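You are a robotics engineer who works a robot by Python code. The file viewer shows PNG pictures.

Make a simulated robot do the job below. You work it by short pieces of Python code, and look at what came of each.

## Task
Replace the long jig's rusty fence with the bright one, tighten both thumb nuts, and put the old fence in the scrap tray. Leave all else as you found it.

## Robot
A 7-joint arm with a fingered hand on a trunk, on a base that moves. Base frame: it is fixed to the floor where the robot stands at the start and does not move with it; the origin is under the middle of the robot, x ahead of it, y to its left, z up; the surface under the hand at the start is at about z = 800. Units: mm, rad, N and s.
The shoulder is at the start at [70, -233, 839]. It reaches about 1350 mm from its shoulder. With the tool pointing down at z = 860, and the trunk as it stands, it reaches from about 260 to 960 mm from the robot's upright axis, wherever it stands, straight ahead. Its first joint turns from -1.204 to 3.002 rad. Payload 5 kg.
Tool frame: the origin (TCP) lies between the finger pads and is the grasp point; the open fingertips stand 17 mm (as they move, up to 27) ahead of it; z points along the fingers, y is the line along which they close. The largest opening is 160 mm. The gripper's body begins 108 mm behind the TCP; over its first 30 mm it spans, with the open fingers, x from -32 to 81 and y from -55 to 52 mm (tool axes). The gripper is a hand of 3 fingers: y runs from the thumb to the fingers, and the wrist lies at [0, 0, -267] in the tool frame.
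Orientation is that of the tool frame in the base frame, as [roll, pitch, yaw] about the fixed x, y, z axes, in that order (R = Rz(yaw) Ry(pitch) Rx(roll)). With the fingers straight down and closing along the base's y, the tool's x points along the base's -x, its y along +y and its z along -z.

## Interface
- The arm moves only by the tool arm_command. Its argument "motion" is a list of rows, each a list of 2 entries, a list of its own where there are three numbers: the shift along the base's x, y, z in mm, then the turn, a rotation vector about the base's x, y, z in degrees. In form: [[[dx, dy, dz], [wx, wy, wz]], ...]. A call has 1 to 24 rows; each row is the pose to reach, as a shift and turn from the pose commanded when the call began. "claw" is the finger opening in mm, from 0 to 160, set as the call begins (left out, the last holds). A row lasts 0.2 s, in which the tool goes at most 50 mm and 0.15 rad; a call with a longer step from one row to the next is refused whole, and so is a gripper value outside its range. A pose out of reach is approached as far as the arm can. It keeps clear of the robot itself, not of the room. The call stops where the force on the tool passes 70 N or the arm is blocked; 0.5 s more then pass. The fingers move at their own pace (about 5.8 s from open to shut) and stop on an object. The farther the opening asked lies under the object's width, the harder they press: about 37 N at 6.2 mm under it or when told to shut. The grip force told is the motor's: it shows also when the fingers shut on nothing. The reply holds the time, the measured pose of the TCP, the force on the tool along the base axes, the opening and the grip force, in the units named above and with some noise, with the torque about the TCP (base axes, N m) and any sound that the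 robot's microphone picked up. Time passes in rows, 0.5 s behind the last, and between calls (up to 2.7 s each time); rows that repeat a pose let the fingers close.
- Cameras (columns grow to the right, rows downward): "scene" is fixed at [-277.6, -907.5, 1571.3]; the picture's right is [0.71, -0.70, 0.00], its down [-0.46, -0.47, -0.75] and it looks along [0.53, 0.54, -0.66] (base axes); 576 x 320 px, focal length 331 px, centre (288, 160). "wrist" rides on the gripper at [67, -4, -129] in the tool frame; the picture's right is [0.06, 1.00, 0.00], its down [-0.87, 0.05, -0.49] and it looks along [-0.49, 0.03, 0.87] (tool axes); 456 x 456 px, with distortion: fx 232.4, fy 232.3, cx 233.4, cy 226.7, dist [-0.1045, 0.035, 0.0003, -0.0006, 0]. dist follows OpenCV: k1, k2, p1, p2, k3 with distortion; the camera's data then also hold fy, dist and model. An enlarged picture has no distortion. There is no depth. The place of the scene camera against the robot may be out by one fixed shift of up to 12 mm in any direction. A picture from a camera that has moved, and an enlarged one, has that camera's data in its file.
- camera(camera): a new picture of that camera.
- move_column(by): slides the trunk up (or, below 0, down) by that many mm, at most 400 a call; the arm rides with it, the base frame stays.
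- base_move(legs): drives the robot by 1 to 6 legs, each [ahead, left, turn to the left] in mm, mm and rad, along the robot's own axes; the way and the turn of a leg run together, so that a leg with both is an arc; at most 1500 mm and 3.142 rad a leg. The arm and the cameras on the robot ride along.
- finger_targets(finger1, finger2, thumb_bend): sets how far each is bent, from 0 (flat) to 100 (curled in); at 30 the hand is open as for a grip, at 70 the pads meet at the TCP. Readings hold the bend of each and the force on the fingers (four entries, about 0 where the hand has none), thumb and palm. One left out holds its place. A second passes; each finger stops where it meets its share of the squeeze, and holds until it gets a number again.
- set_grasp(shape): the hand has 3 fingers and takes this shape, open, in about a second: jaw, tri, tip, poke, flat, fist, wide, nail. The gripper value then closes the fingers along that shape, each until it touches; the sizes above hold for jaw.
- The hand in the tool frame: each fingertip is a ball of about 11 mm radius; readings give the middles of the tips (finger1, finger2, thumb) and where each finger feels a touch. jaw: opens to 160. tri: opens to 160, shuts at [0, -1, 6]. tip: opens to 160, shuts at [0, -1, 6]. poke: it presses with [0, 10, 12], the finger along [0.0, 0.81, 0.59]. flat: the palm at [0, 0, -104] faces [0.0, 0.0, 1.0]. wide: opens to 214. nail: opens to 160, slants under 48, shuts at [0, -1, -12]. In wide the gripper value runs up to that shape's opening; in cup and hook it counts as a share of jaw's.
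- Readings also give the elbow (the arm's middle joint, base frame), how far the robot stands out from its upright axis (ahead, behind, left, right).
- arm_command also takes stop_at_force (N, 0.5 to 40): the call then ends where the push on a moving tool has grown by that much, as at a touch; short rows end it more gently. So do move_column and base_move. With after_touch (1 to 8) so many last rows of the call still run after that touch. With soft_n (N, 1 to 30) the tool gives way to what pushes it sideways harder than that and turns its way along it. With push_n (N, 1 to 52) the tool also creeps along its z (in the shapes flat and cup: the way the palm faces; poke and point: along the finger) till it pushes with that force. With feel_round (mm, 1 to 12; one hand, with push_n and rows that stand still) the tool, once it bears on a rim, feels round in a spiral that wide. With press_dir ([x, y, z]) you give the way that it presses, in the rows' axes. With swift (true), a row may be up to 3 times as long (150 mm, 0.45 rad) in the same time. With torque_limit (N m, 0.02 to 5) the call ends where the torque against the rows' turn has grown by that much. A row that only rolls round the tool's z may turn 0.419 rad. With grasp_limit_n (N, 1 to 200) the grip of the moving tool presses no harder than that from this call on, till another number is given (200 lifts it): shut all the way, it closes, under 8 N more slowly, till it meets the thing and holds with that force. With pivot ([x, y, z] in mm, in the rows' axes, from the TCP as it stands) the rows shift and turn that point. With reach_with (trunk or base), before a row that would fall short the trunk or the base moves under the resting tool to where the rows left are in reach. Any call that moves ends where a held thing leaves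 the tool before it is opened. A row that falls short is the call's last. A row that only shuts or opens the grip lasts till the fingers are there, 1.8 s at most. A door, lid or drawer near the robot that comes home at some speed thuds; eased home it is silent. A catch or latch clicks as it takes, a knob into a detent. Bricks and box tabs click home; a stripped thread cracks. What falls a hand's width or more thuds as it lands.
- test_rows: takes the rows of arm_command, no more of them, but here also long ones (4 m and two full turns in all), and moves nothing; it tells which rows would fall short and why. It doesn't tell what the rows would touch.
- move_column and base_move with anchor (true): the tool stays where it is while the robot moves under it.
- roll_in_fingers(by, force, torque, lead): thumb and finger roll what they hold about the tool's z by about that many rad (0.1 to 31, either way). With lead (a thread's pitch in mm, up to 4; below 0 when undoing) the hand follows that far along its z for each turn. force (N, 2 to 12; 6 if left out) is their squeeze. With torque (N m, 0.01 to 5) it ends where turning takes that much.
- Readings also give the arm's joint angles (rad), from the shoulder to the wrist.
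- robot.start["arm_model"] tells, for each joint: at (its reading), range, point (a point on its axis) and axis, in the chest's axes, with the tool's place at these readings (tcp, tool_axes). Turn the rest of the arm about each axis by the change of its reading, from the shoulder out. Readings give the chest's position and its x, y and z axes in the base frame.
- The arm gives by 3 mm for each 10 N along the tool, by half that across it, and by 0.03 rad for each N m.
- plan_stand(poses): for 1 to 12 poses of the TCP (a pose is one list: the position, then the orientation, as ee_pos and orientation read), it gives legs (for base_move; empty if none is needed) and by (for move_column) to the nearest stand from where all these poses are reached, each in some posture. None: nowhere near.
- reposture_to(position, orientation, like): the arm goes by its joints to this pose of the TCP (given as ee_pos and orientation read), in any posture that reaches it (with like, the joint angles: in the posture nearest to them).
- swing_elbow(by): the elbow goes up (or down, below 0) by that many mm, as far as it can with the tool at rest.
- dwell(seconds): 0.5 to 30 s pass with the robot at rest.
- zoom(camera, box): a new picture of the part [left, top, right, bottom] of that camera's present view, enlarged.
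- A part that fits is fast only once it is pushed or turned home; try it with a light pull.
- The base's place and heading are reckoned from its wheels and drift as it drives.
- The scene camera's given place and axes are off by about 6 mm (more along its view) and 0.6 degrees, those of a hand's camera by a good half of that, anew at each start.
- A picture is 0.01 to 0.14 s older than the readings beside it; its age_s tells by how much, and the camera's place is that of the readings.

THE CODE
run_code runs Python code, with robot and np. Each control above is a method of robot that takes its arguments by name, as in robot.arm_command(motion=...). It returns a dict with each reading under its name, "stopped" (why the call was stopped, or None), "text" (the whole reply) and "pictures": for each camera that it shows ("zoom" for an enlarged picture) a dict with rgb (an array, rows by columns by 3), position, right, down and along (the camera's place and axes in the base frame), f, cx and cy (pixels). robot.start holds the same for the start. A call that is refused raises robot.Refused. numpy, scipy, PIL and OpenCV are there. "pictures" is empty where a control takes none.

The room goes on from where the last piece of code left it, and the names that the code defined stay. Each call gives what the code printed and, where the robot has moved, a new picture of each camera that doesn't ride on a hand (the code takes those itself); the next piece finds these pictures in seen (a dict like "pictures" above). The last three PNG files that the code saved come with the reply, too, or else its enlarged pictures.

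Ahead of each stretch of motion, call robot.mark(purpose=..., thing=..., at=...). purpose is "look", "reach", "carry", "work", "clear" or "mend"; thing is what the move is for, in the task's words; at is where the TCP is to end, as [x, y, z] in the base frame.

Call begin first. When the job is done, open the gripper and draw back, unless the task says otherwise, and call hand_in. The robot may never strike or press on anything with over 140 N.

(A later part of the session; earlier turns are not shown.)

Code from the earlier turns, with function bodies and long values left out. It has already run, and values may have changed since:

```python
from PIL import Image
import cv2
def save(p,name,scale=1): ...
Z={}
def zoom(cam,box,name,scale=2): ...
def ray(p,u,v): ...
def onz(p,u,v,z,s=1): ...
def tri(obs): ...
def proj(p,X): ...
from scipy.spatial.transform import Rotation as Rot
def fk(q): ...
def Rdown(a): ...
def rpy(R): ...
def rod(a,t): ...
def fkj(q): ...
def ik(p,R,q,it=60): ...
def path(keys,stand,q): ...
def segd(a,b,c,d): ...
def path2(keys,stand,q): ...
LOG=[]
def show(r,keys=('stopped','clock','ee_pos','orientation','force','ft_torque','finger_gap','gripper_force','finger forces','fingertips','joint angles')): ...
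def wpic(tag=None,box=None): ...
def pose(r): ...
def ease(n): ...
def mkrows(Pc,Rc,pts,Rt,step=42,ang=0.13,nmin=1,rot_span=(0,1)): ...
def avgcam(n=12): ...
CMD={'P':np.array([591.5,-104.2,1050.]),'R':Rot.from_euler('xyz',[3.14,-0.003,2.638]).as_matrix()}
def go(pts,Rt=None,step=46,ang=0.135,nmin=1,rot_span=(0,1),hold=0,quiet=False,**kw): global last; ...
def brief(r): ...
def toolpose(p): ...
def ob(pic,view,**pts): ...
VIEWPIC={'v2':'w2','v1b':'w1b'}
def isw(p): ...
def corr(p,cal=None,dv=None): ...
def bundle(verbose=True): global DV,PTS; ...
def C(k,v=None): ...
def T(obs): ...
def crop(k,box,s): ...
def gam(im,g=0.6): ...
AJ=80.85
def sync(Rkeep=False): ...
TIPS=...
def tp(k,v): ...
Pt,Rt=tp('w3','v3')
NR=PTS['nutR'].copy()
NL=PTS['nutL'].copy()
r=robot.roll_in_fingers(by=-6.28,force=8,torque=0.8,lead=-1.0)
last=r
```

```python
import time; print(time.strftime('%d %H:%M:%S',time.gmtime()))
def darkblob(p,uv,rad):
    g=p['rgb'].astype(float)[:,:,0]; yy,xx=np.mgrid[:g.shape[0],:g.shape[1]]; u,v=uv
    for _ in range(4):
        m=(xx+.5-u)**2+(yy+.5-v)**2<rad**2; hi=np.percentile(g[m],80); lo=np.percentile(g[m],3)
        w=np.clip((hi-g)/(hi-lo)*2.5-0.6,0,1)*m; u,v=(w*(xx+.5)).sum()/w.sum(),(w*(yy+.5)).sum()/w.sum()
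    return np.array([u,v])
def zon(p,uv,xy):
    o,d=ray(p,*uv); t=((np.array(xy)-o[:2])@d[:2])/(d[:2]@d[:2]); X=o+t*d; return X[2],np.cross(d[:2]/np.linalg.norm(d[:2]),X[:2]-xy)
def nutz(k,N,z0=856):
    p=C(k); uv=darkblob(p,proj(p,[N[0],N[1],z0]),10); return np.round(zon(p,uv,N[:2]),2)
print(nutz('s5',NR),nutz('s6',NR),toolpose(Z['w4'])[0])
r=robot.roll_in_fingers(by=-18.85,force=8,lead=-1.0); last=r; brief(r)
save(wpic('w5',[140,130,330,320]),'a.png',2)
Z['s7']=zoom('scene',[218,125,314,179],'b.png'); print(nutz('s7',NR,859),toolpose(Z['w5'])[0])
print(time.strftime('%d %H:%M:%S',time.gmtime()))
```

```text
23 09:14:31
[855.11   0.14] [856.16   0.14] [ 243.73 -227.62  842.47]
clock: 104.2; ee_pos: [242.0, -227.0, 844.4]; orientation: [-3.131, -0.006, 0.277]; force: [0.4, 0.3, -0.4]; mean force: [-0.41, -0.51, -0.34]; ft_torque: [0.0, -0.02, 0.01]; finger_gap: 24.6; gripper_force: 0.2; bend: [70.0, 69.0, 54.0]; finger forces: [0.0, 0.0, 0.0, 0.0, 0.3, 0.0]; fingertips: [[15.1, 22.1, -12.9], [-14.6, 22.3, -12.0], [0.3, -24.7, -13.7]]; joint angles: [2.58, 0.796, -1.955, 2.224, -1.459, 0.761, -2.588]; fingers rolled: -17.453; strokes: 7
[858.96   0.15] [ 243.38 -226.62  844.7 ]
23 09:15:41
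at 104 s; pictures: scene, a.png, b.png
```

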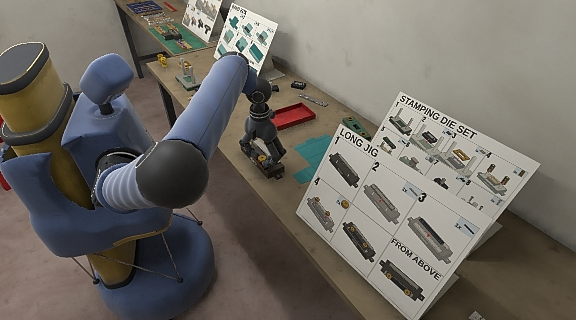

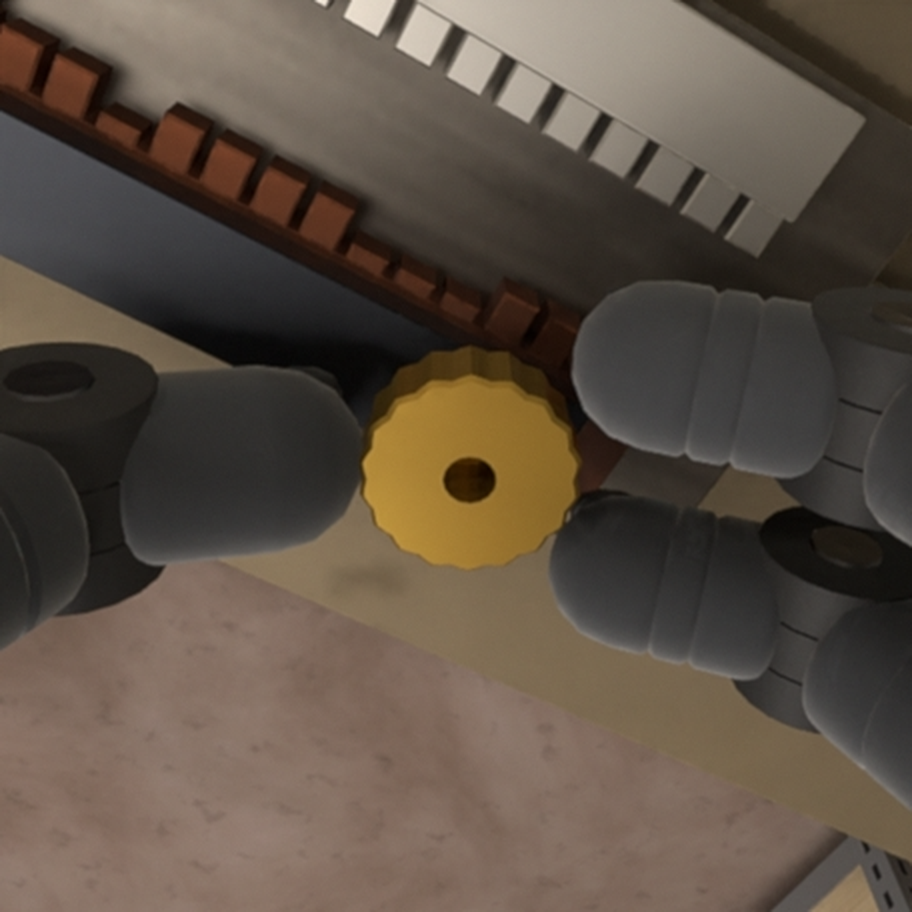

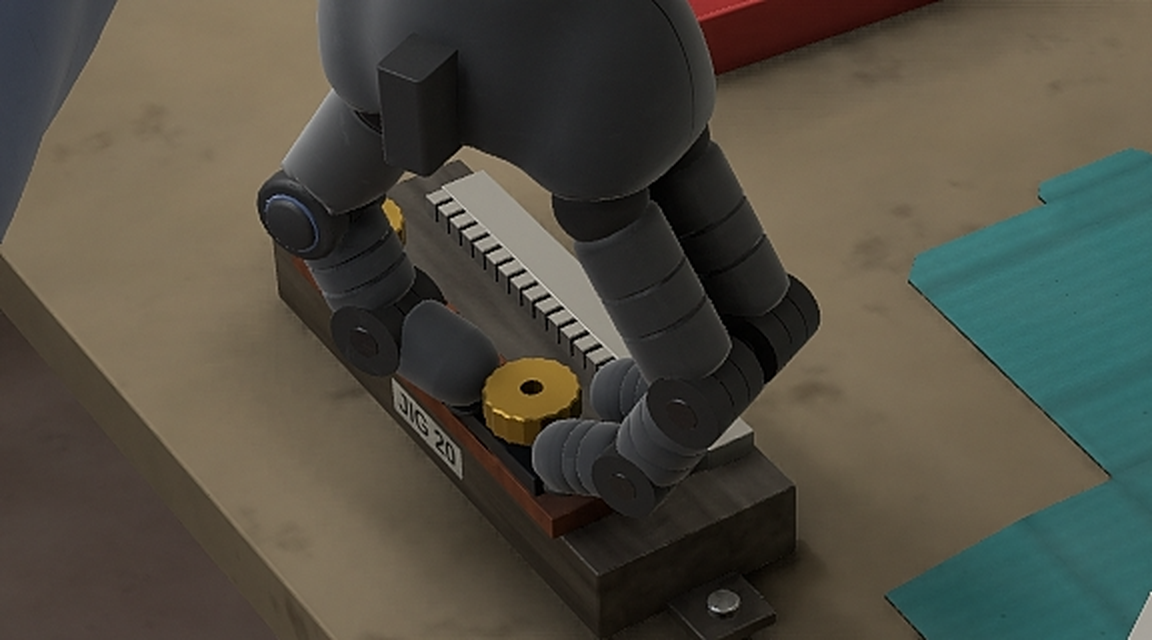

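```python
r=robot.arm_command(motion=[[[0,0,-1.4],[0,0,0]]])
r=robot.roll_in_fingers(by=-31,force=8,lead=-1.0); last=r; brief(r); print(r['stopped'])
save(wpic('w6',[140,130,330,320]),'a.png',2)
Z['s8']=zoom('scene',[218,125,314,179],'b.png'); print(nutz('s8',NR,862),toolpose(Z['w6'])[0])
```

```text
clock: 149.3; ee_pos: [246.0, -228.5, 842.9]; orientation: [3.123, -0.001, -2.949]; force: [-0.4, -0.7, 0.3]; mean force: [2.95, -0.03, -0.34]; ft_torque: [-0.01, -0.03, -0.04]; finger_gap: 26.1; gripper_force: 0.1; bend: [69.0, 69.0, 54.0]; finger forces: [0.0, 0.1, 0.1, 0.1, 0.1, 0.0]; fingertips: [[15.3, 22.8, -12.1], [-15.3, 24.1, -12.2], [0.5, -24.6, -13.2]]; joint angles: [2.553, 0.798, -1.932, 2.213, -1.48, 0.761, 0.628]; fingers rolled: -3.63; strokes: 6; stopped: it turns too hard, or the strokes slip, at about 0.46 N m
it turns too hard, or the strokes slip, at about 0.46 N m
[859.17   0.19] [ 246.69 -228.12  842.95]
at 149 s; pictures: scene, a.png, b.png
```

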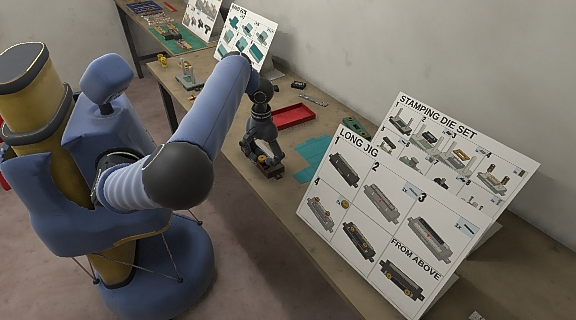

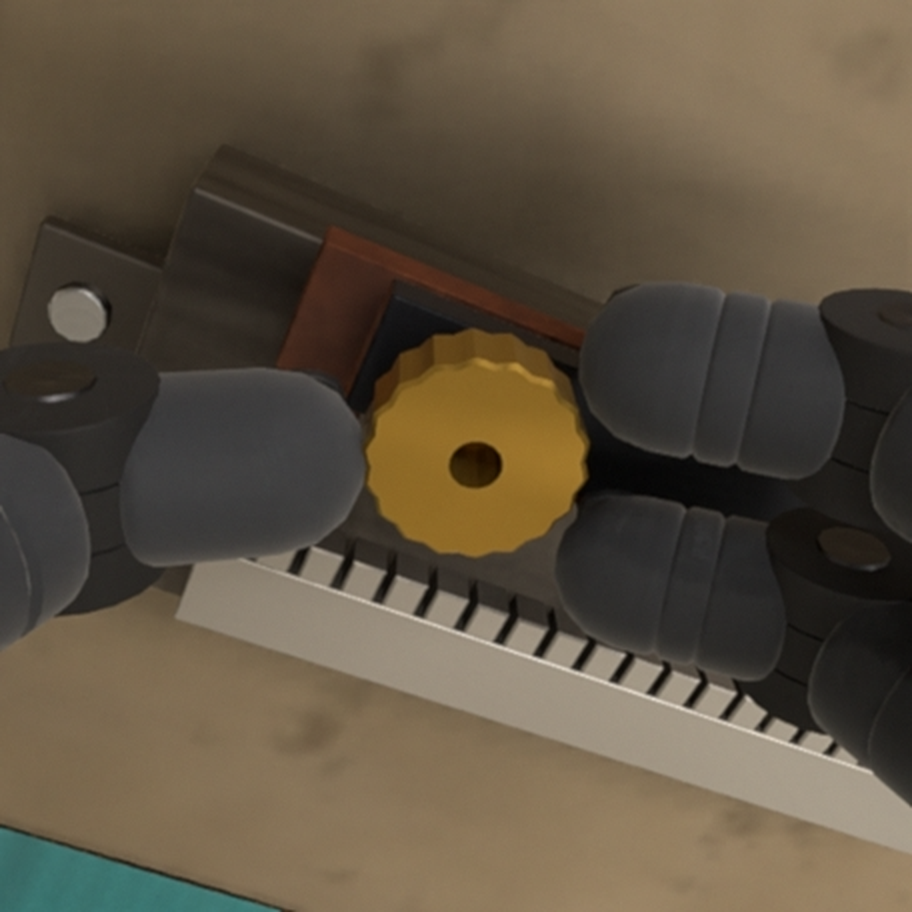

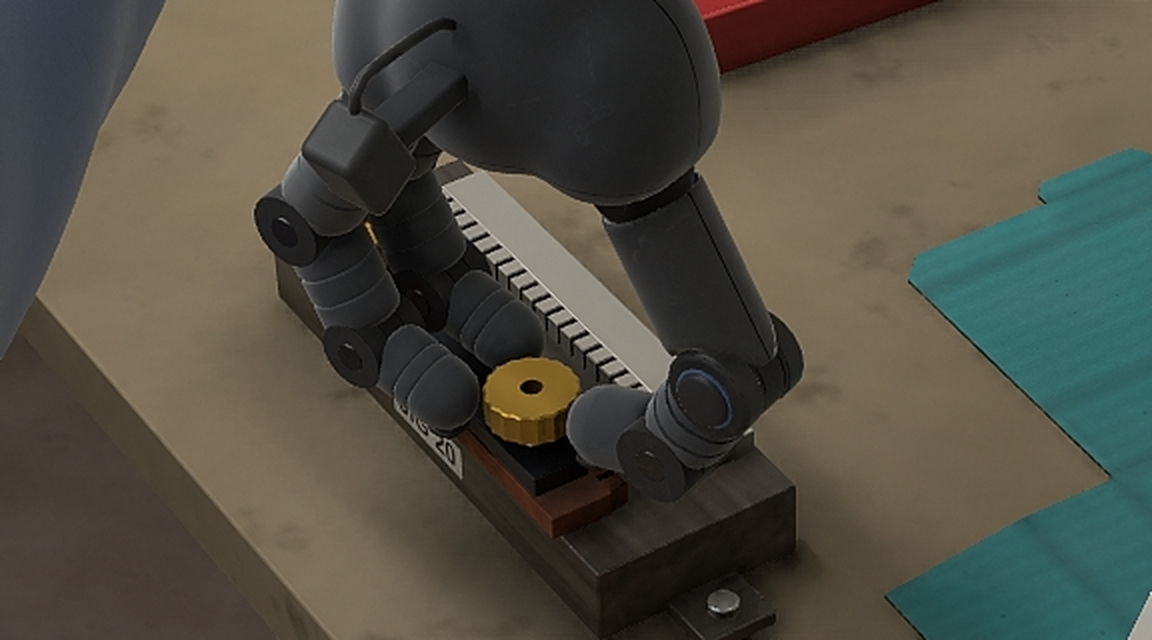

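```python
print(last['text'])
def wz(tag,box,name,g=0.7,n=1):
    p=wpic(tag,box)
    if n>1: p['rgb']=np.mean([p['rgb']]+[wpic(None,box)['rgb'] for _ in range(n-1)],axis=0).astype(np.uint8)
    gam(Image.fromarray(p['rgb']).resize((912,912),Image.LANCZOS),g).save(name); return p
def sz(tag,box=[218,125,314,179],n=4):
    p=dict(robot.zoom(camera='scene',box=box)['pictures']['zoom'])
    if n>1: p['rgb']=np.mean([p['rgb']]+[robot.zoom(camera='scene',box=box)['pictures']['zoom']['rgb'] for _ in range(n-1)],axis=0).astype(np.uint8)
    Z[tag]=p; return p
wz('w6b',[200,180,276,256],'a.png',0.55,4)
sz('s8b')
im=Image.new('RGB',(1500,600))
for i,k in enumerate(['s5','s7','s8b']): im.paste(gam(crop(k,(216,160,316,280),5),0.55),(500*i,0))
im.save('b.png')
Pt,Rt=toolpose(Z['w6']); X,e=tri([(C('w6'),475,465,2),(C('s8'),532,386,2)]); print(X,e,Rt.T@(X-Pt))
save(wpic('w6f'),'c.png',2)
```

```text
clock: 149.3
ee_pos: [246.0, -228.5, 842.9]
orientation: [3.123, -0.001, -2.949]
force: [-0.4, -0.7, 0.3]
mean force: [2.95, -0.03, -0.34]
ft_torque: [-0.01, -0.03, -0.04]
finger_gap: 26.1
gripper_force: 0.1
shape: nail
bend: [69.0, 69.0, 54.0]
finger forces: [0.0, 0.1, 0.1, 0.1, 0.1, 0.0]
fingertips: [[15.3, 22.8, -12.1], [-15.3, 24.1, -12.2], [0.5, -24.6, -13.2]]
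joint angles: [2.553, 0.798, -1.932, 2.213, -1.48, 0.761, 0.628]
elbow: [-126.6, -456.8, 1179.8]
trunk travel left (down, up): [-232.0, 708.0]
robot x, y, heading: [-105.2, 226.6, -0.506]
stands out: [599.0, 280.0, 280.0, 707.0]
chest position: [-106.8, 225.5, 840.7]
chest axes: [[0.8747, -0.4846, -0.003], [0.4846, 0.8747, 0.0042], [0.0006, -0.0051, 1.0]]
fingers rolled: -3.63
strokes: 6
stopped: it turns too hard, or the strokes slip, at about 0.46 N m
[ 243.13 -228.02  860.6 ] [np.float64(0.3737014726626279), np.float64(0.37370147266267817)] [  3.52   1.09 -17.62]
at 149 s; pictures: a.png, b.png, c.png
```

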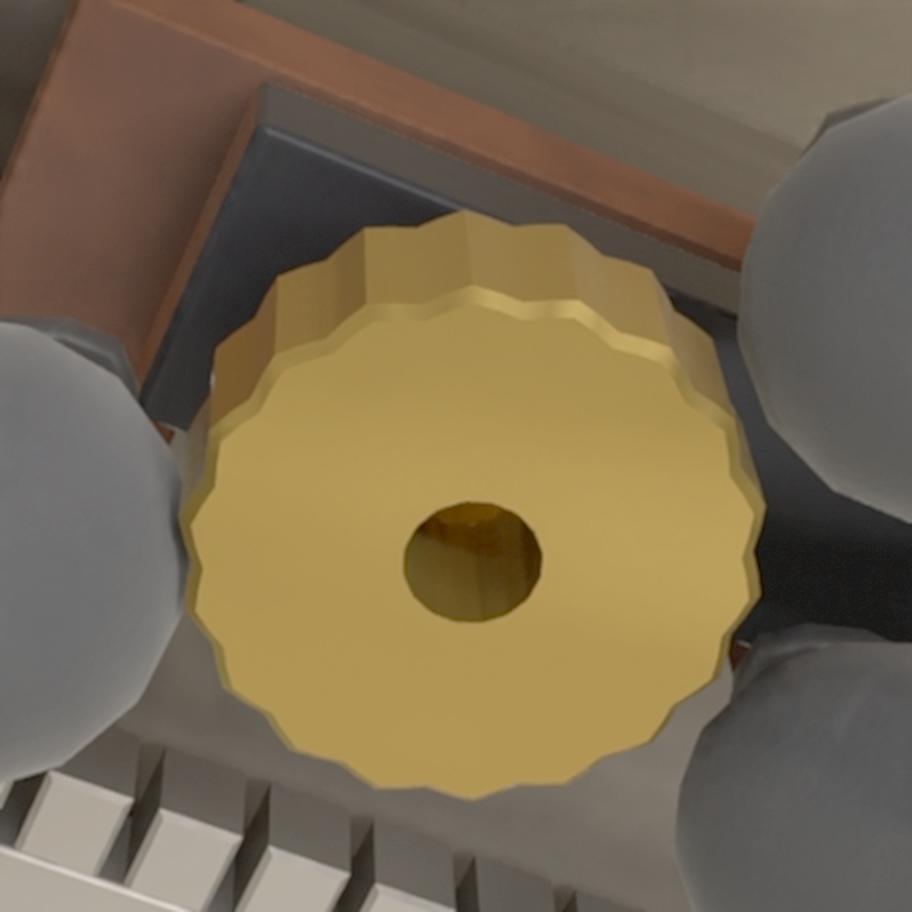

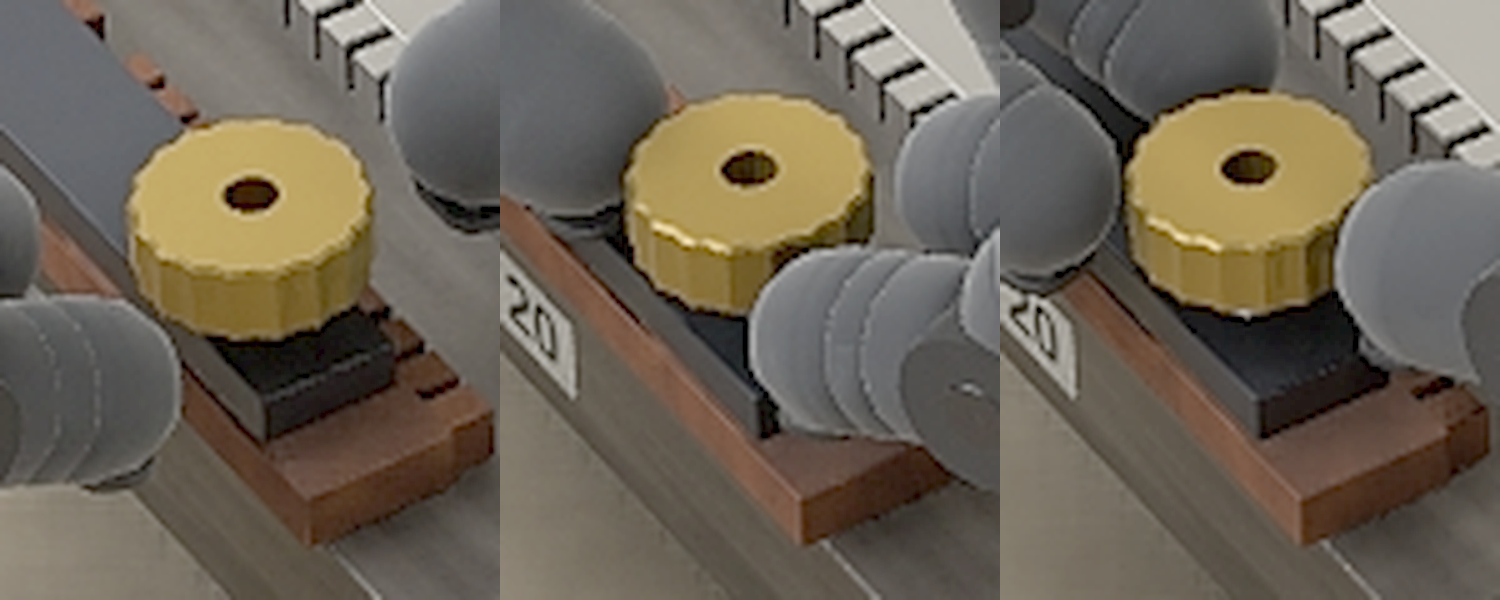

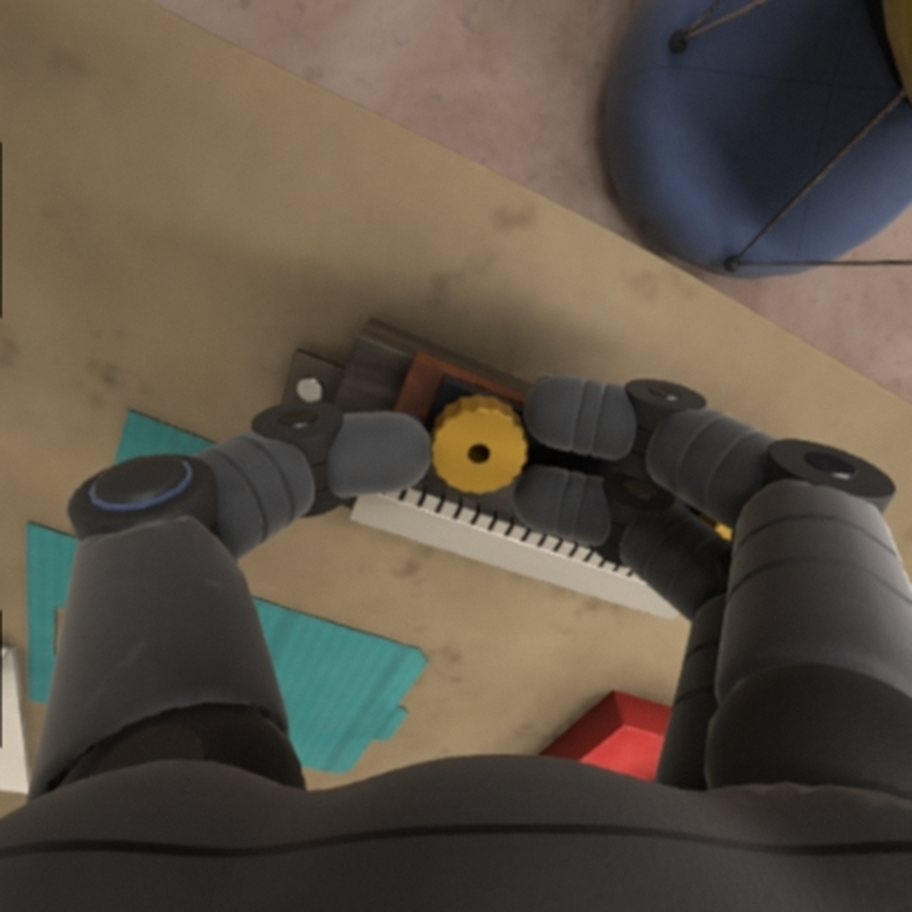

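```python
Pt,Rt=toolpose(Z['w6'])
print('f1 pip',T([('s8',287,232),('w6f',828,464)]))
print('f1 dip',T([('s8',349,353),('w6f',667,394)]))
print('other nut',Rt.T@(NL-Pt))
for k in ['w3','w4','w5','w6']:
    p=C(k); Pt,Rt=toolpose(Z[k]); z={'w3':855.1,'w4':856.16,'w5':858.96,'w6':859.17}[k]
    uv=darkblob(p,proj(p,[NR[0],NR[1],z]),22); X=onz(p,*uv,z); print(k,uv*2,X,Rt.T@(X-Pt))
gam(crop('w2_a',(286,333,346,393),14),0.5).save('a.png')
gam(crop('c3',(240,60,330,130),12),0.8).save('b.png')
gam(crop('c3',(160,50,270,190),8),0.8).save('c.png')
```

```text
f1 pip (array([ 25.39,  70.04, -54.  ]), array([0.3, 0.3]))
f1 dip (array([ 25.84,  48.75, -20.65]), array([0.8, 0.8]))
other nut [-31.62  95.79 -10.52]
w3 [460.36 477.31] [ 243.44 -227.58  855.1 ] [ -1.22  -0.45 -13.26]
w4 [468.24 475.23] [ 243.12 -227.1   856.16] [ -0.61   0.49 -13.69]
w5 [470.02 480.18] [ 242.59 -227.77  858.96] [ -0.97   0.73 -14.28]
w6 [475.85 465.15] [ 244.3  -227.7   859.17] [  2.3    1.16 -16.2 ]
at 149 s; pictures: a.png, b.png, c.png
```

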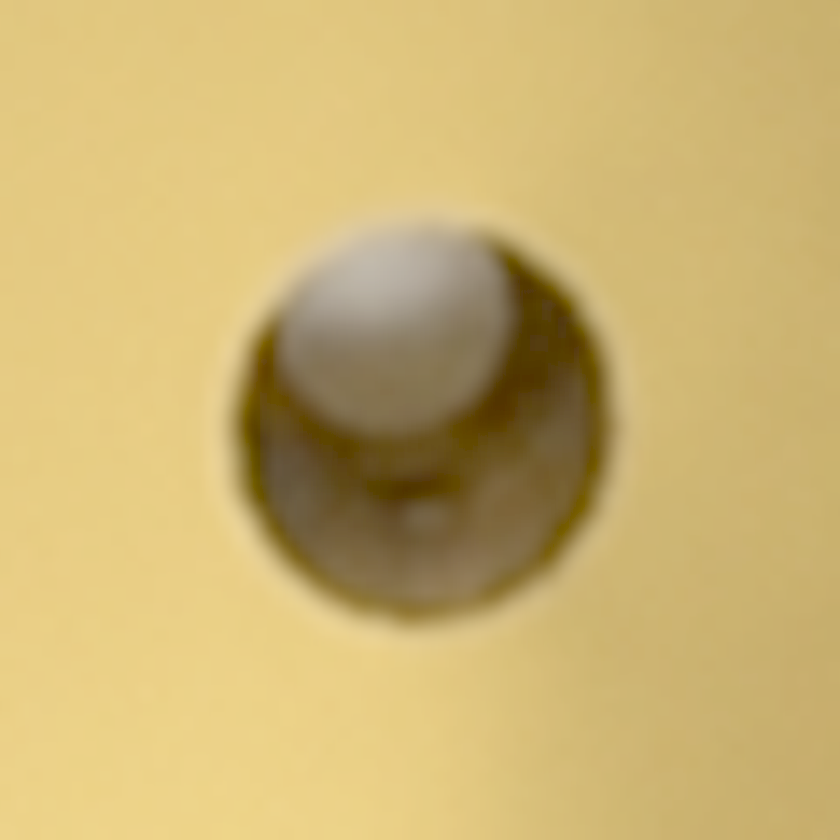

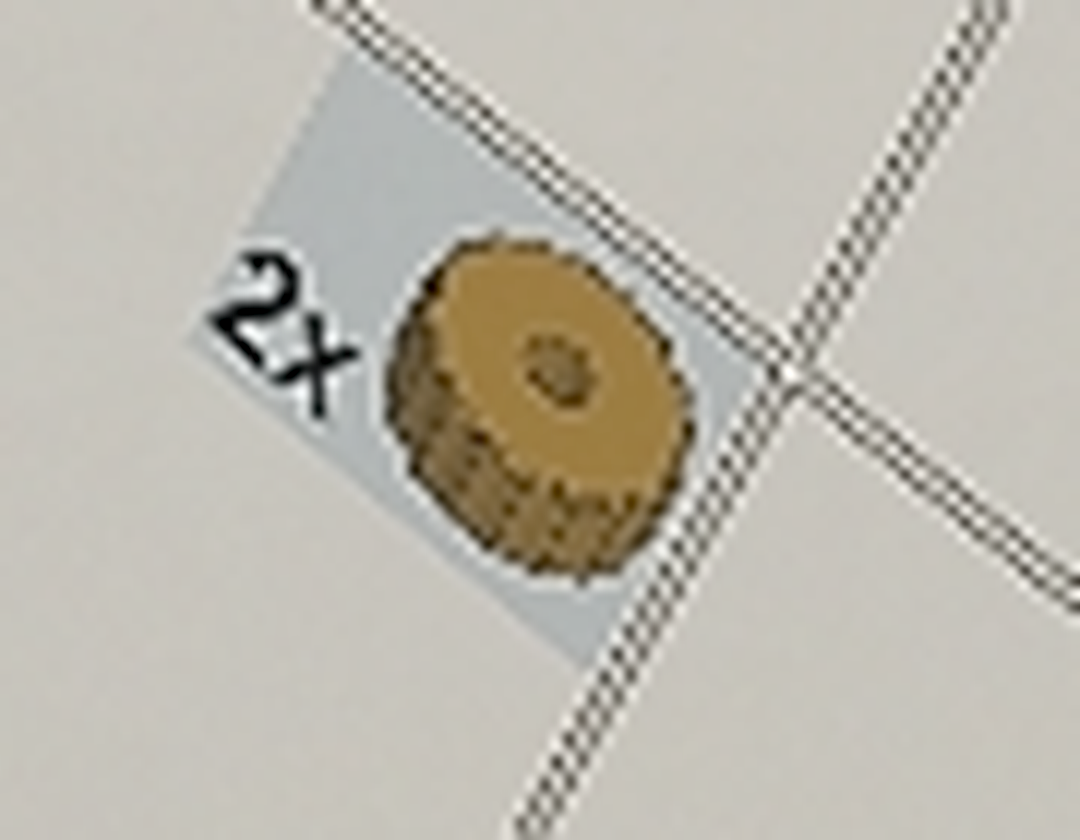

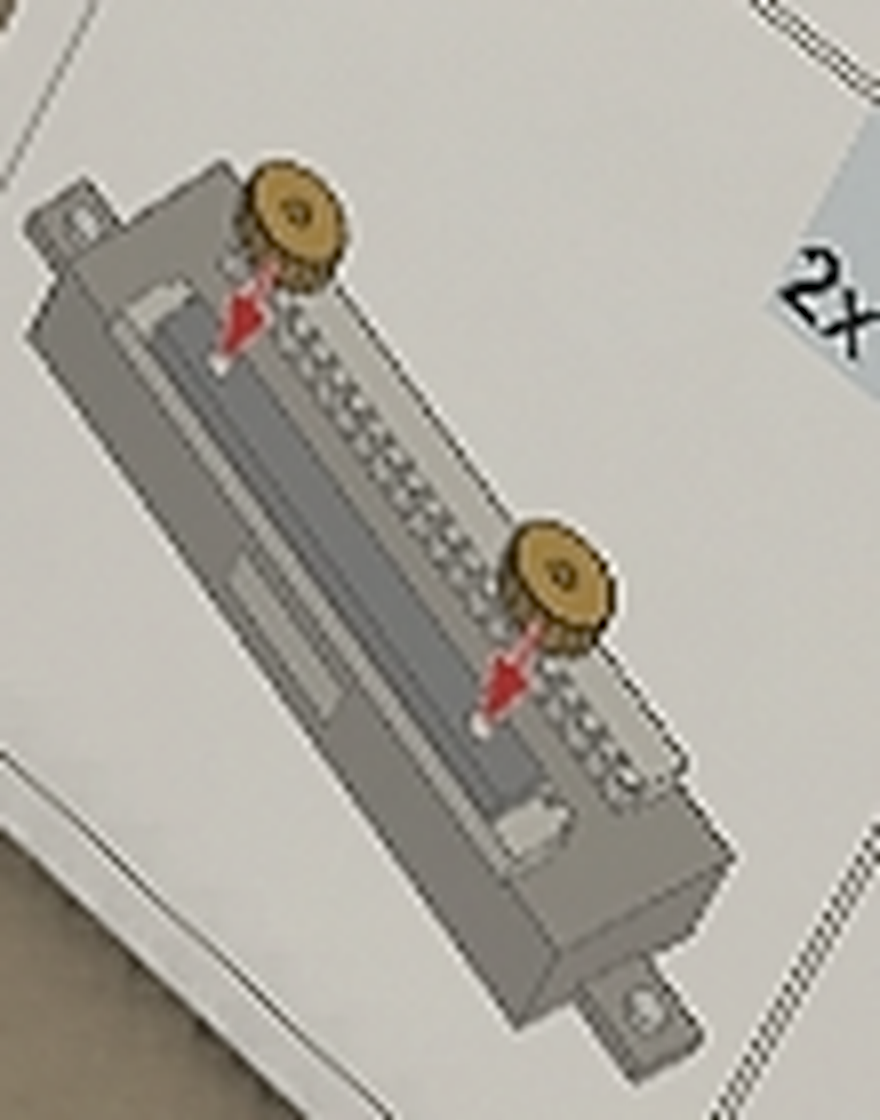

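```python
def yaw_of(R): return (np.degrees(np.arctan2(-R[1,0],-R[0,0]))+100)%360-100
def nut_in_tool(tag='tmp',ztool=-16,box=[190,170,286,266],name=None):
    p=wpic(tag,box); Pt,Rt=toolpose(p); c=corr(p)
    uv=darkblob(c,proj(c,Pt+Rt@np.array([0,0.7,ztool])),45); o,d=ray(c,*uv); o=Rt.T@(o-Pt); d=Rt.T@d
    if name: save(p,name,2)
    return o+d*(ztool-o[2])/d[2]
print(sync()); a=yaw_of(CMD['R']); print(a)
robot.mark(purpose='work',thing='right thumb nut',at=[243.8,-227.4,850])
r=go([244.0,-227.8,843.2],Rdown(a),hold=5,claw=0,grasp_limit_n=10); print(nut_in_tool(),toolpose(Z['tmp'])[0])
r=go([244.0,-227.8,849.2],step=1.2,stop_at_force=4,hold=2); print(nut_in_tool(name='a.png'),toolpose(Z['tmp'])[0])
save(sz('s9'),'b.png',2); print(nutz('s9',NR,861))
```

```text
(array([ 246.69, -228.12,  842.95]), array([ 246. , -228.5,  842.9]))
11.049123279822552
clock: 150.9; ee_pos: [243.3, -227.9, 844.4]; orientation: [3.139, 0.002, -2.957]; force: [0.0, -0.6, 0.1]; mean force: [0.37, 0.16, -0.02]; ft_torque: [-0.02, 0.02, 0.03]; finger_gap: 16.8; gripper_force: 7.4; bend: [72.0, 72.0, 55.0]; finger forces: [2.7, 2.4, 0.0, 0.0, 5.7, 0.1]; fingertips: [[15.0, 17.6, -12.2], [-15.1, 15.7, -11.8], [0.5, -22.7, -12.3]]; touch: [[8.7, 12.2, -11.6], [-9.3, 9.2, -12.1], [0.0, -13.0, -13.2]]; joint angles: [2.583, 0.789, -1.962, 2.225, -1.459, 0.757, 0.648]; joints allow a turn about the tool's z of: [2.269, -3.665]
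[  0.23   0.45 -16.  ] [ 244.35 -229.19  842.7 ]
clock: 152.3; ee_pos: [243.5, -227.4, 842.7]; orientation: [3.139, 0.002, -2.957]; force: [-2.2, -1.4, 0.0]; ft_torque: [0.02, -0.02, 0.0]; finger_gap: 14.6; gripper_force: 9.8; bend: [72.0, 72.0, 55.0]; finger forces: [5.1, 4.0, 0.0, 0.1, 9.2, 0.0]; fingertips: [[14.7, 16.9, -12.0], [-15.0, 15.6, -13.0], [0.5, -22.7, -12.3]]; touch: [[9.0, 10.7, -12.6], [-9.4, 9.0, -12.5], [-0.1, -13.6, -13.4]]; joint angles: [2.644, 0.77, -2.044, 2.227, -1.396, 0.771, 0.651]; joints allow a turn about the tool's z of: [2.269, -3.665]; stopped in row 4: the force on the tool changed by as much as was asked; the commanded pose now lies on the row's line, as far along as the tool got
[  0.72   0.26 -16.  ] [ 243.9  -227.38  843.32]
[859.17   0.19]
at 152 s; pictures: scene, a.png, b.png
```

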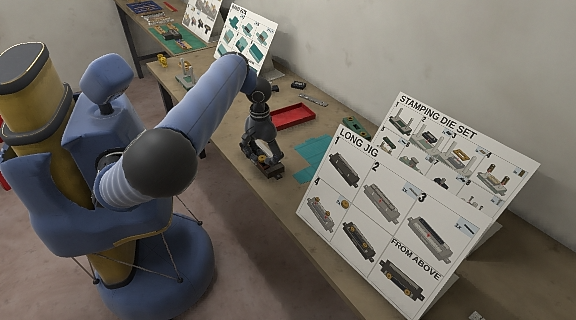

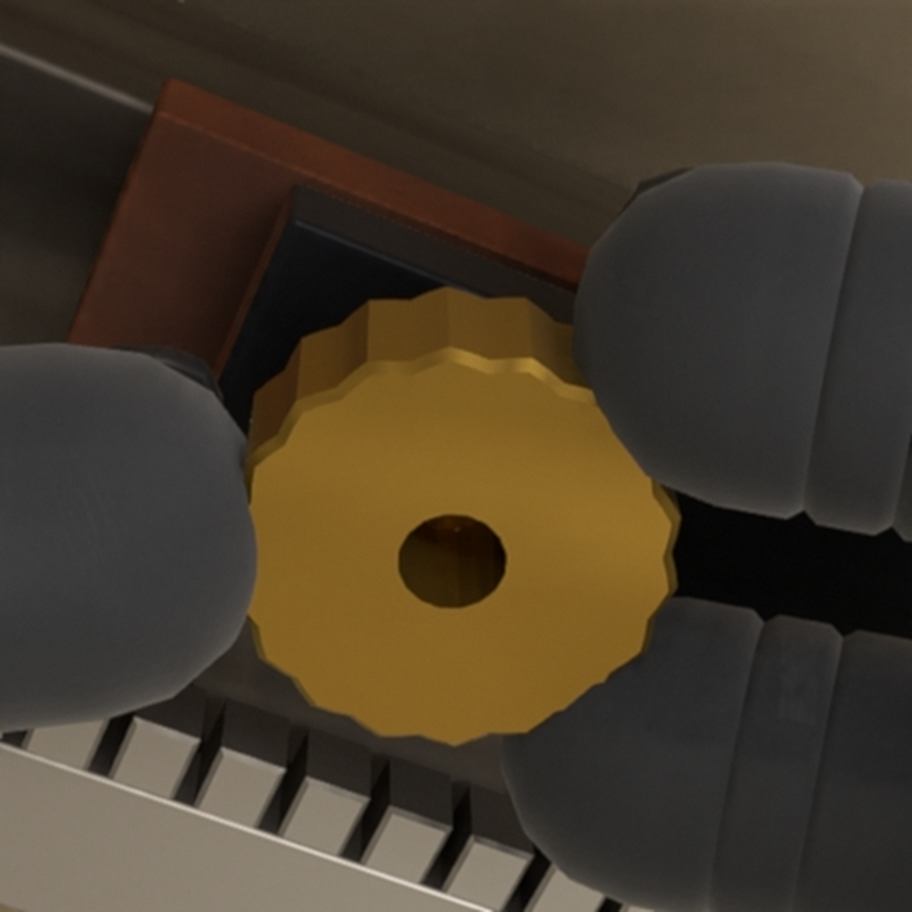

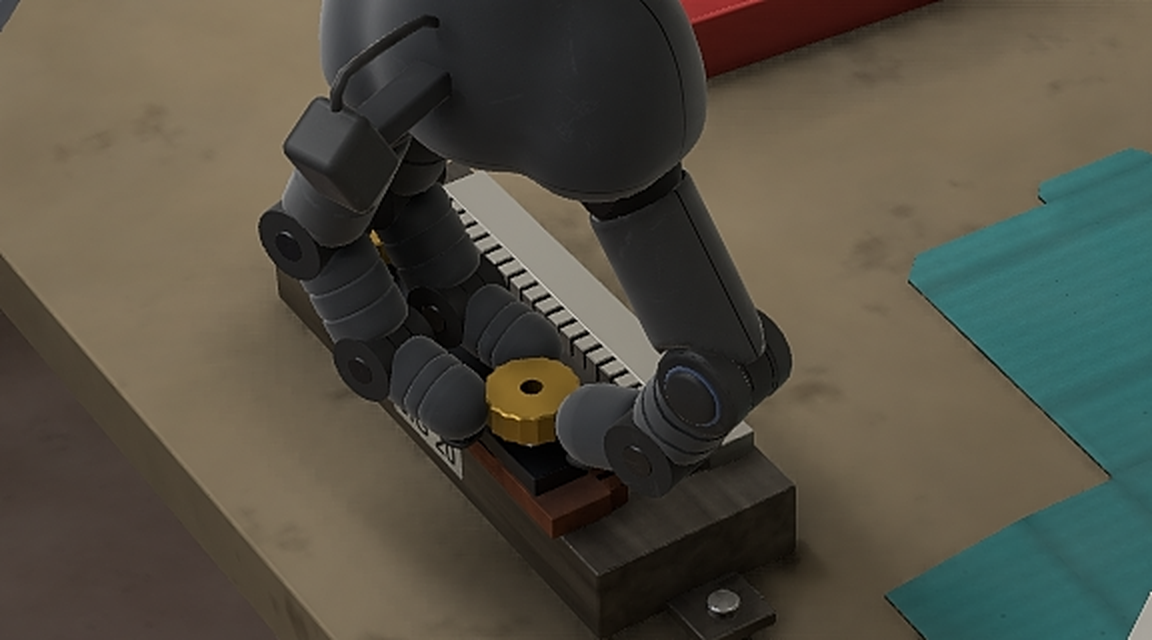

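```python
def twist(ang,dz=None,rate=0.25,pre=0,hold=0,quiet=False,**kw):
    """ang: rad about base +z (anticlockwise from above)"""
    global last
    dz=ang/(2*np.pi) if dz is None else dz
    n=1
    while np.abs(np.diff(np.r_[0,ease(n)])*ang).max()>rate: n+=1
    rows=[[[0,0,0],[0,0,0]]]*pre+[[[0,0,float(dz*s)],[0,0,float(np.degrees(ang*s))]] for s in ease(n)]; rows+=[rows[-1]]*hold
    r=robot.arm_command(motion=rows,**kw); last=r; LOG.append(r['text'])
    if r['stopped']: sync()
    else: CMD['R']=Rot.from_rotvec([0,0,ang]).as_matrix()@CMD['R']; CMD['P']=CMD['P']+[0,0,dz]
    if not quiet: brief(r)
    return r
r=twist(3.2,rate=0.2,torque_limit=0.2)
print(nut_in_tool(name='a.png'),toolpose(Z['tmp'])[0])
save(sz('s9'),'b.png',2); print(nutz('s9',NR,860))
```

```text
clock: 154.8; ee_pos: [244.6, -225.9, 844.2]; orientation: [3.137, -0.002, -2.02]; force: [2.9, 3.2, 0.3]; ft_torque: [0.0, 0.03, -0.15]; finger_gap: 14.3; gripper_force: 10.1; bend: [71.0, 74.0, 55.0]; finger forces: [6.4, 7.8, 0.1, 0.0, 8.9, 0.0]; fingertips: [[14.4, 19.1, -10.6], [-15.2, 13.1, -12.5], [0.0, -22.6, -13.9]]; touch: [[11.3, 10.7, -10.5], [-8.2, 8.9, -12.9], [0.4, -12.8, -13.8]]; joint angles: [2.707, 0.737, -2.131, 2.227, -1.325, 0.791, -0.279]; joints allow a turn about the tool's z of: [3.316, -2.618]; stopped in row 8: the torque grew by the amount asked; the commanded pose is now the measured one
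[  2.85   0.73 -16.  ] [ 245.43 -226.01  844.25]
[859.15   0.19]
at 155 s; pictures: scene, a.png, b.png
```

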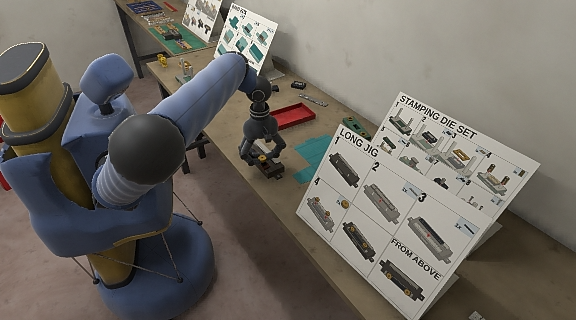

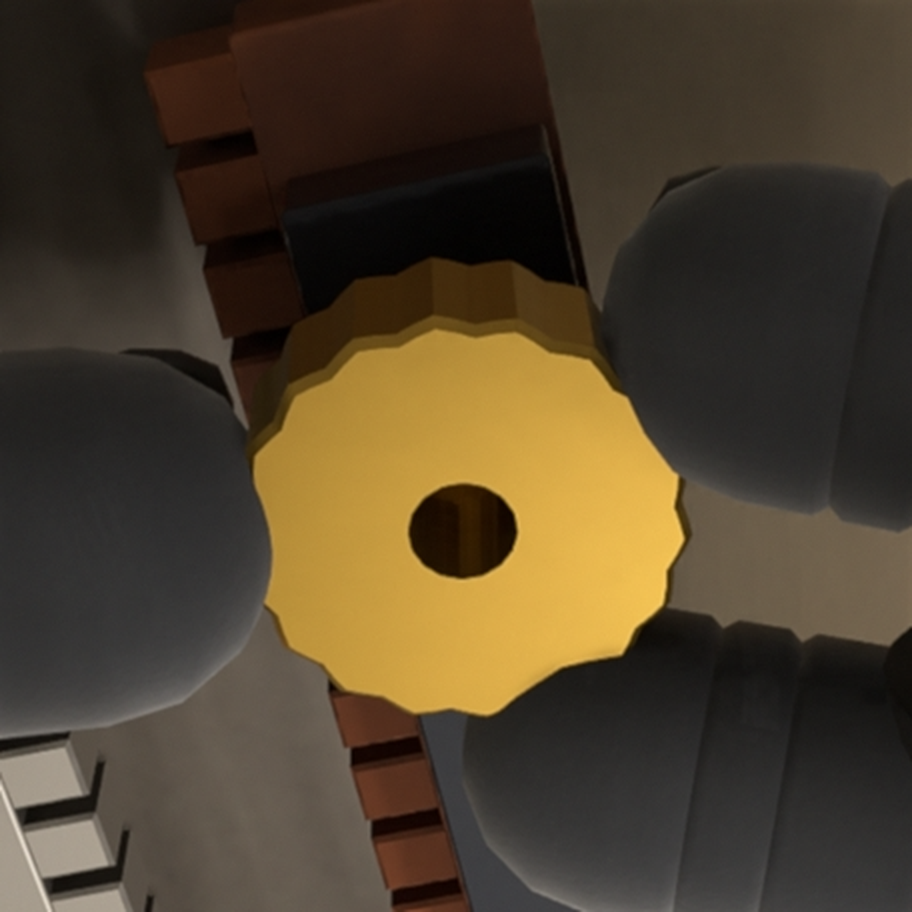

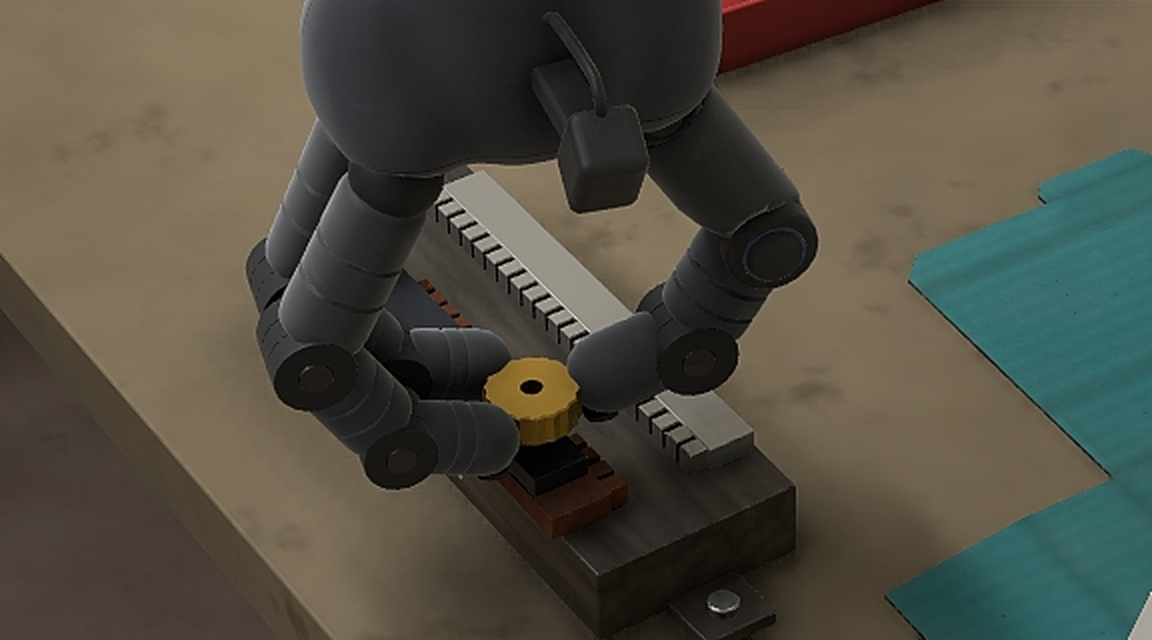

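```python
print(CMD['P']); a=yaw_of(CMD['R'])
r=go([243.6,-227.3,CMD['P'][2]],Rdown(a-4),hold=3,claw=0,grasp_limit_n=18)
r=go(CMD['P']+[0,0,3.0],step=1.5,hold=3)
print(nut_in_tool(name='a.png'),toolpose(Z['tmp'])[0])
save(sz('s9'),'b.png',2); print(nutz('s9',NR,860))
```

```text
[ 245.01 -225.95  844.23]
clock: 155.7; ee_pos: [244.0, -225.0, 844.5]; orientation: [-3.141, -0.002, -2.083]; force: [6.8, 7.0, -0.8]; mean force: [5.98, 7.14, 0.13]; ft_torque: [-0.1, 0.08, -0.12]; finger_gap: 12.8; gripper_force: 18.1; bend: [72.0, 74.0, 56.0]; finger forces: [11.2, 12.0, 0.0, 0.1, 17.7, 0.0]; fingertips: [[14.9, 17.3, -11.0], [-15.2, 13.1, -12.5], [-0.1, -22.4, -12.8]]; touch: [[11.6, 11.3, -10.8], [-7.5, 9.4, -12.7], [0.9, -13.3, -13.2]]; joint angles: [2.705, 0.742, -2.126, 2.229, -1.328, 0.785, -0.216]; joints allow a turn about the tool's z of: [3.142, -2.793]
clock: 156.9; ee_pos: [241.7, -228.4, 847.4]; orientation: [-3.141, 0.0, -2.083]; force: [0.7, 0.2, -0.8]; mean force: [1.54, 0.87, -1.05]; ft_torque: [0.0, -0.02, 0.0]; finger_gap: 12.1; gripper_force: 18.1; bend: [72.0, 74.0, 56.0]; finger forces: [15.0, 7.2, 0.1, 0.0, 16.9, 0.1]; fingertips: [[14.9, 17.3, -11.0], [-15.1, 13.2, -12.0], [-0.1, -22.4, -12.8]]; touch: [[10.4, 11.5, -10.8], [-8.0, 8.1, -12.0], [-0.6, -12.9, -12.7]]; joint angles: [2.709, 0.745, -2.124, 2.227, -1.335, 0.792, -0.223]; joints allow a turn about the tool's z of: [3.142, -2.793]
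[  2.96   0.65 -16.  ] [ 241.79 -227.76  847.18]
[859.19   1.23]
at 157 s; pictures: scene, a.png, b.png
```

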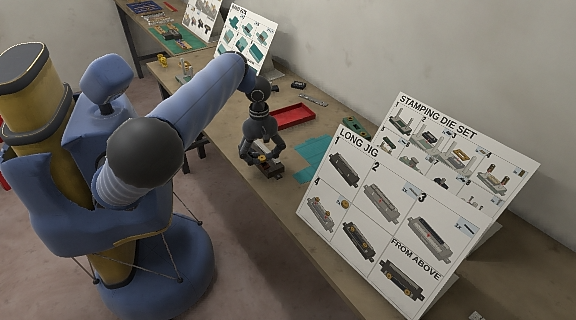

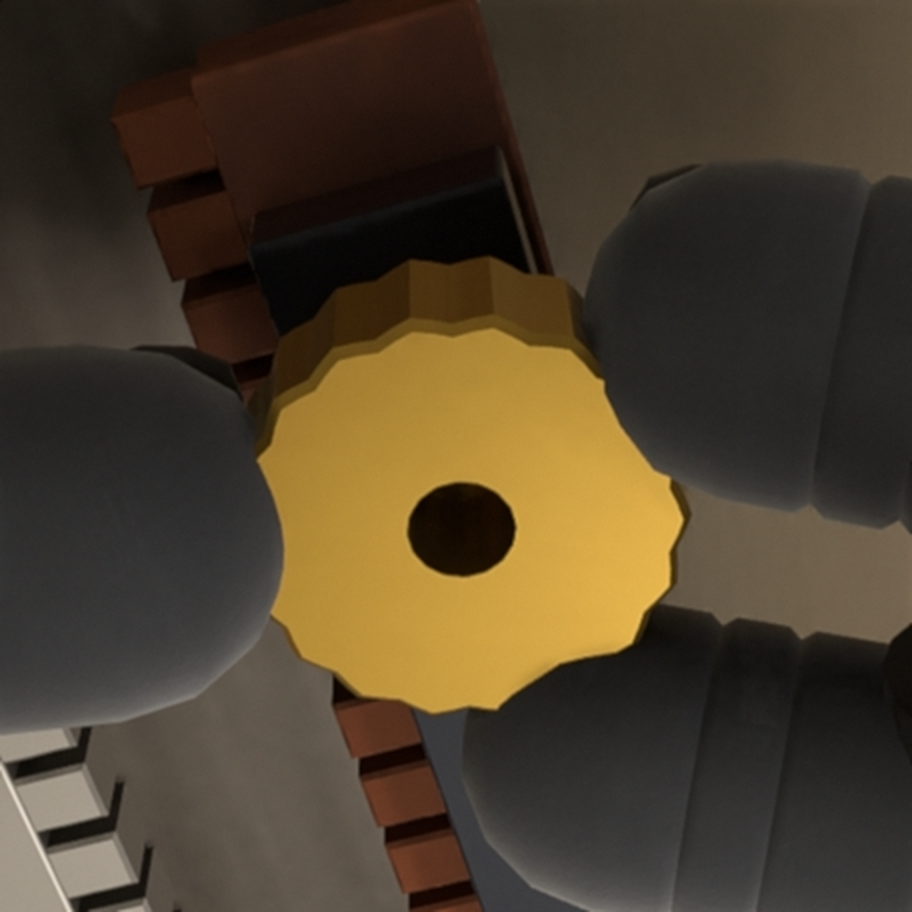

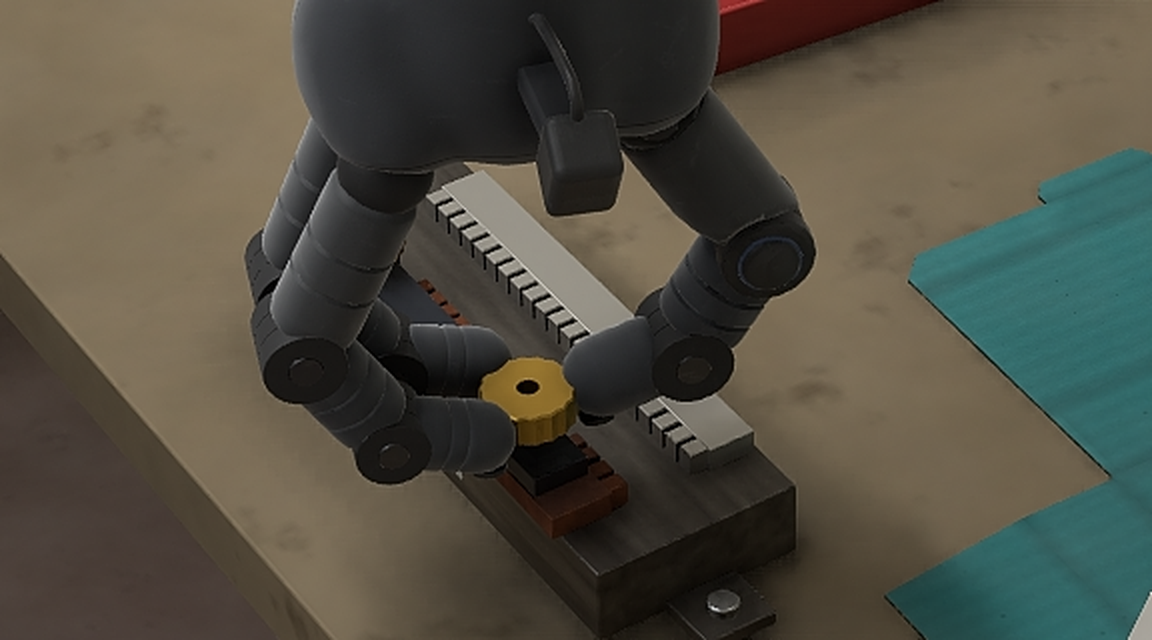

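```python
def ortho(p,x0,x1,y0,y1,z,s,grid=50):
    ys=np.arange(y1,y0,-1/s); xs=np.arange(x1,x0,-1/s); Y,X=np.meshgrid(ys,xs)
    D=np.stack([X,Y,np.full_like(X,z)],-1)-p['position']; w=D@p['along']; x=D@p['right']/w; y=D@p['down']/w
    if p.get('dist') is not None:
        k1,k2=p['dist'][:2]; r2=x*x+y*y; g=1+k1*r2+k2*r2*r2; x=x*g;y=y*g
    im=cv2.remap(p['rgb'],(p['cx']+p['f']*x-.5).astype(np.float32),(p['cy']+p['f']*y-.5).astype(np.float32),cv2.INTER_CUBIC)
    if grid:
        for gx in range(int(np.ceil(x0/grid))*grid,int(x1),grid):
            v=int((x1-gx)*s); cv2.line(im,(0,v),(im.shape[1],v),(255,255,255),1); cv2.putText(im,str(gx),(2,v-2),0,0.45,(255,255,0),1)
        for gy in range(int(np.ceil(y0/grid))*grid,int(y1),grid):
            u=int((y1-gy)*s); cv2.line(im,(u,0),(u,im.shape[0]),(255,255,255),1); cv2.putText(im,str(gy),(u+2,14),0,0.45,(255,255,0),1)
    return im
sz('wide',[170,70,370,190],1)
Image.fromarray(ortho(C('wide'),150,700,-350,350,800,1.6)).save('a.png')
Image.fromarray(ortho(C('w2'),150,700,-350,350,800,1.6)).save('b.png')
```

```text
at 157 s; pictures: a.png, b.png
```

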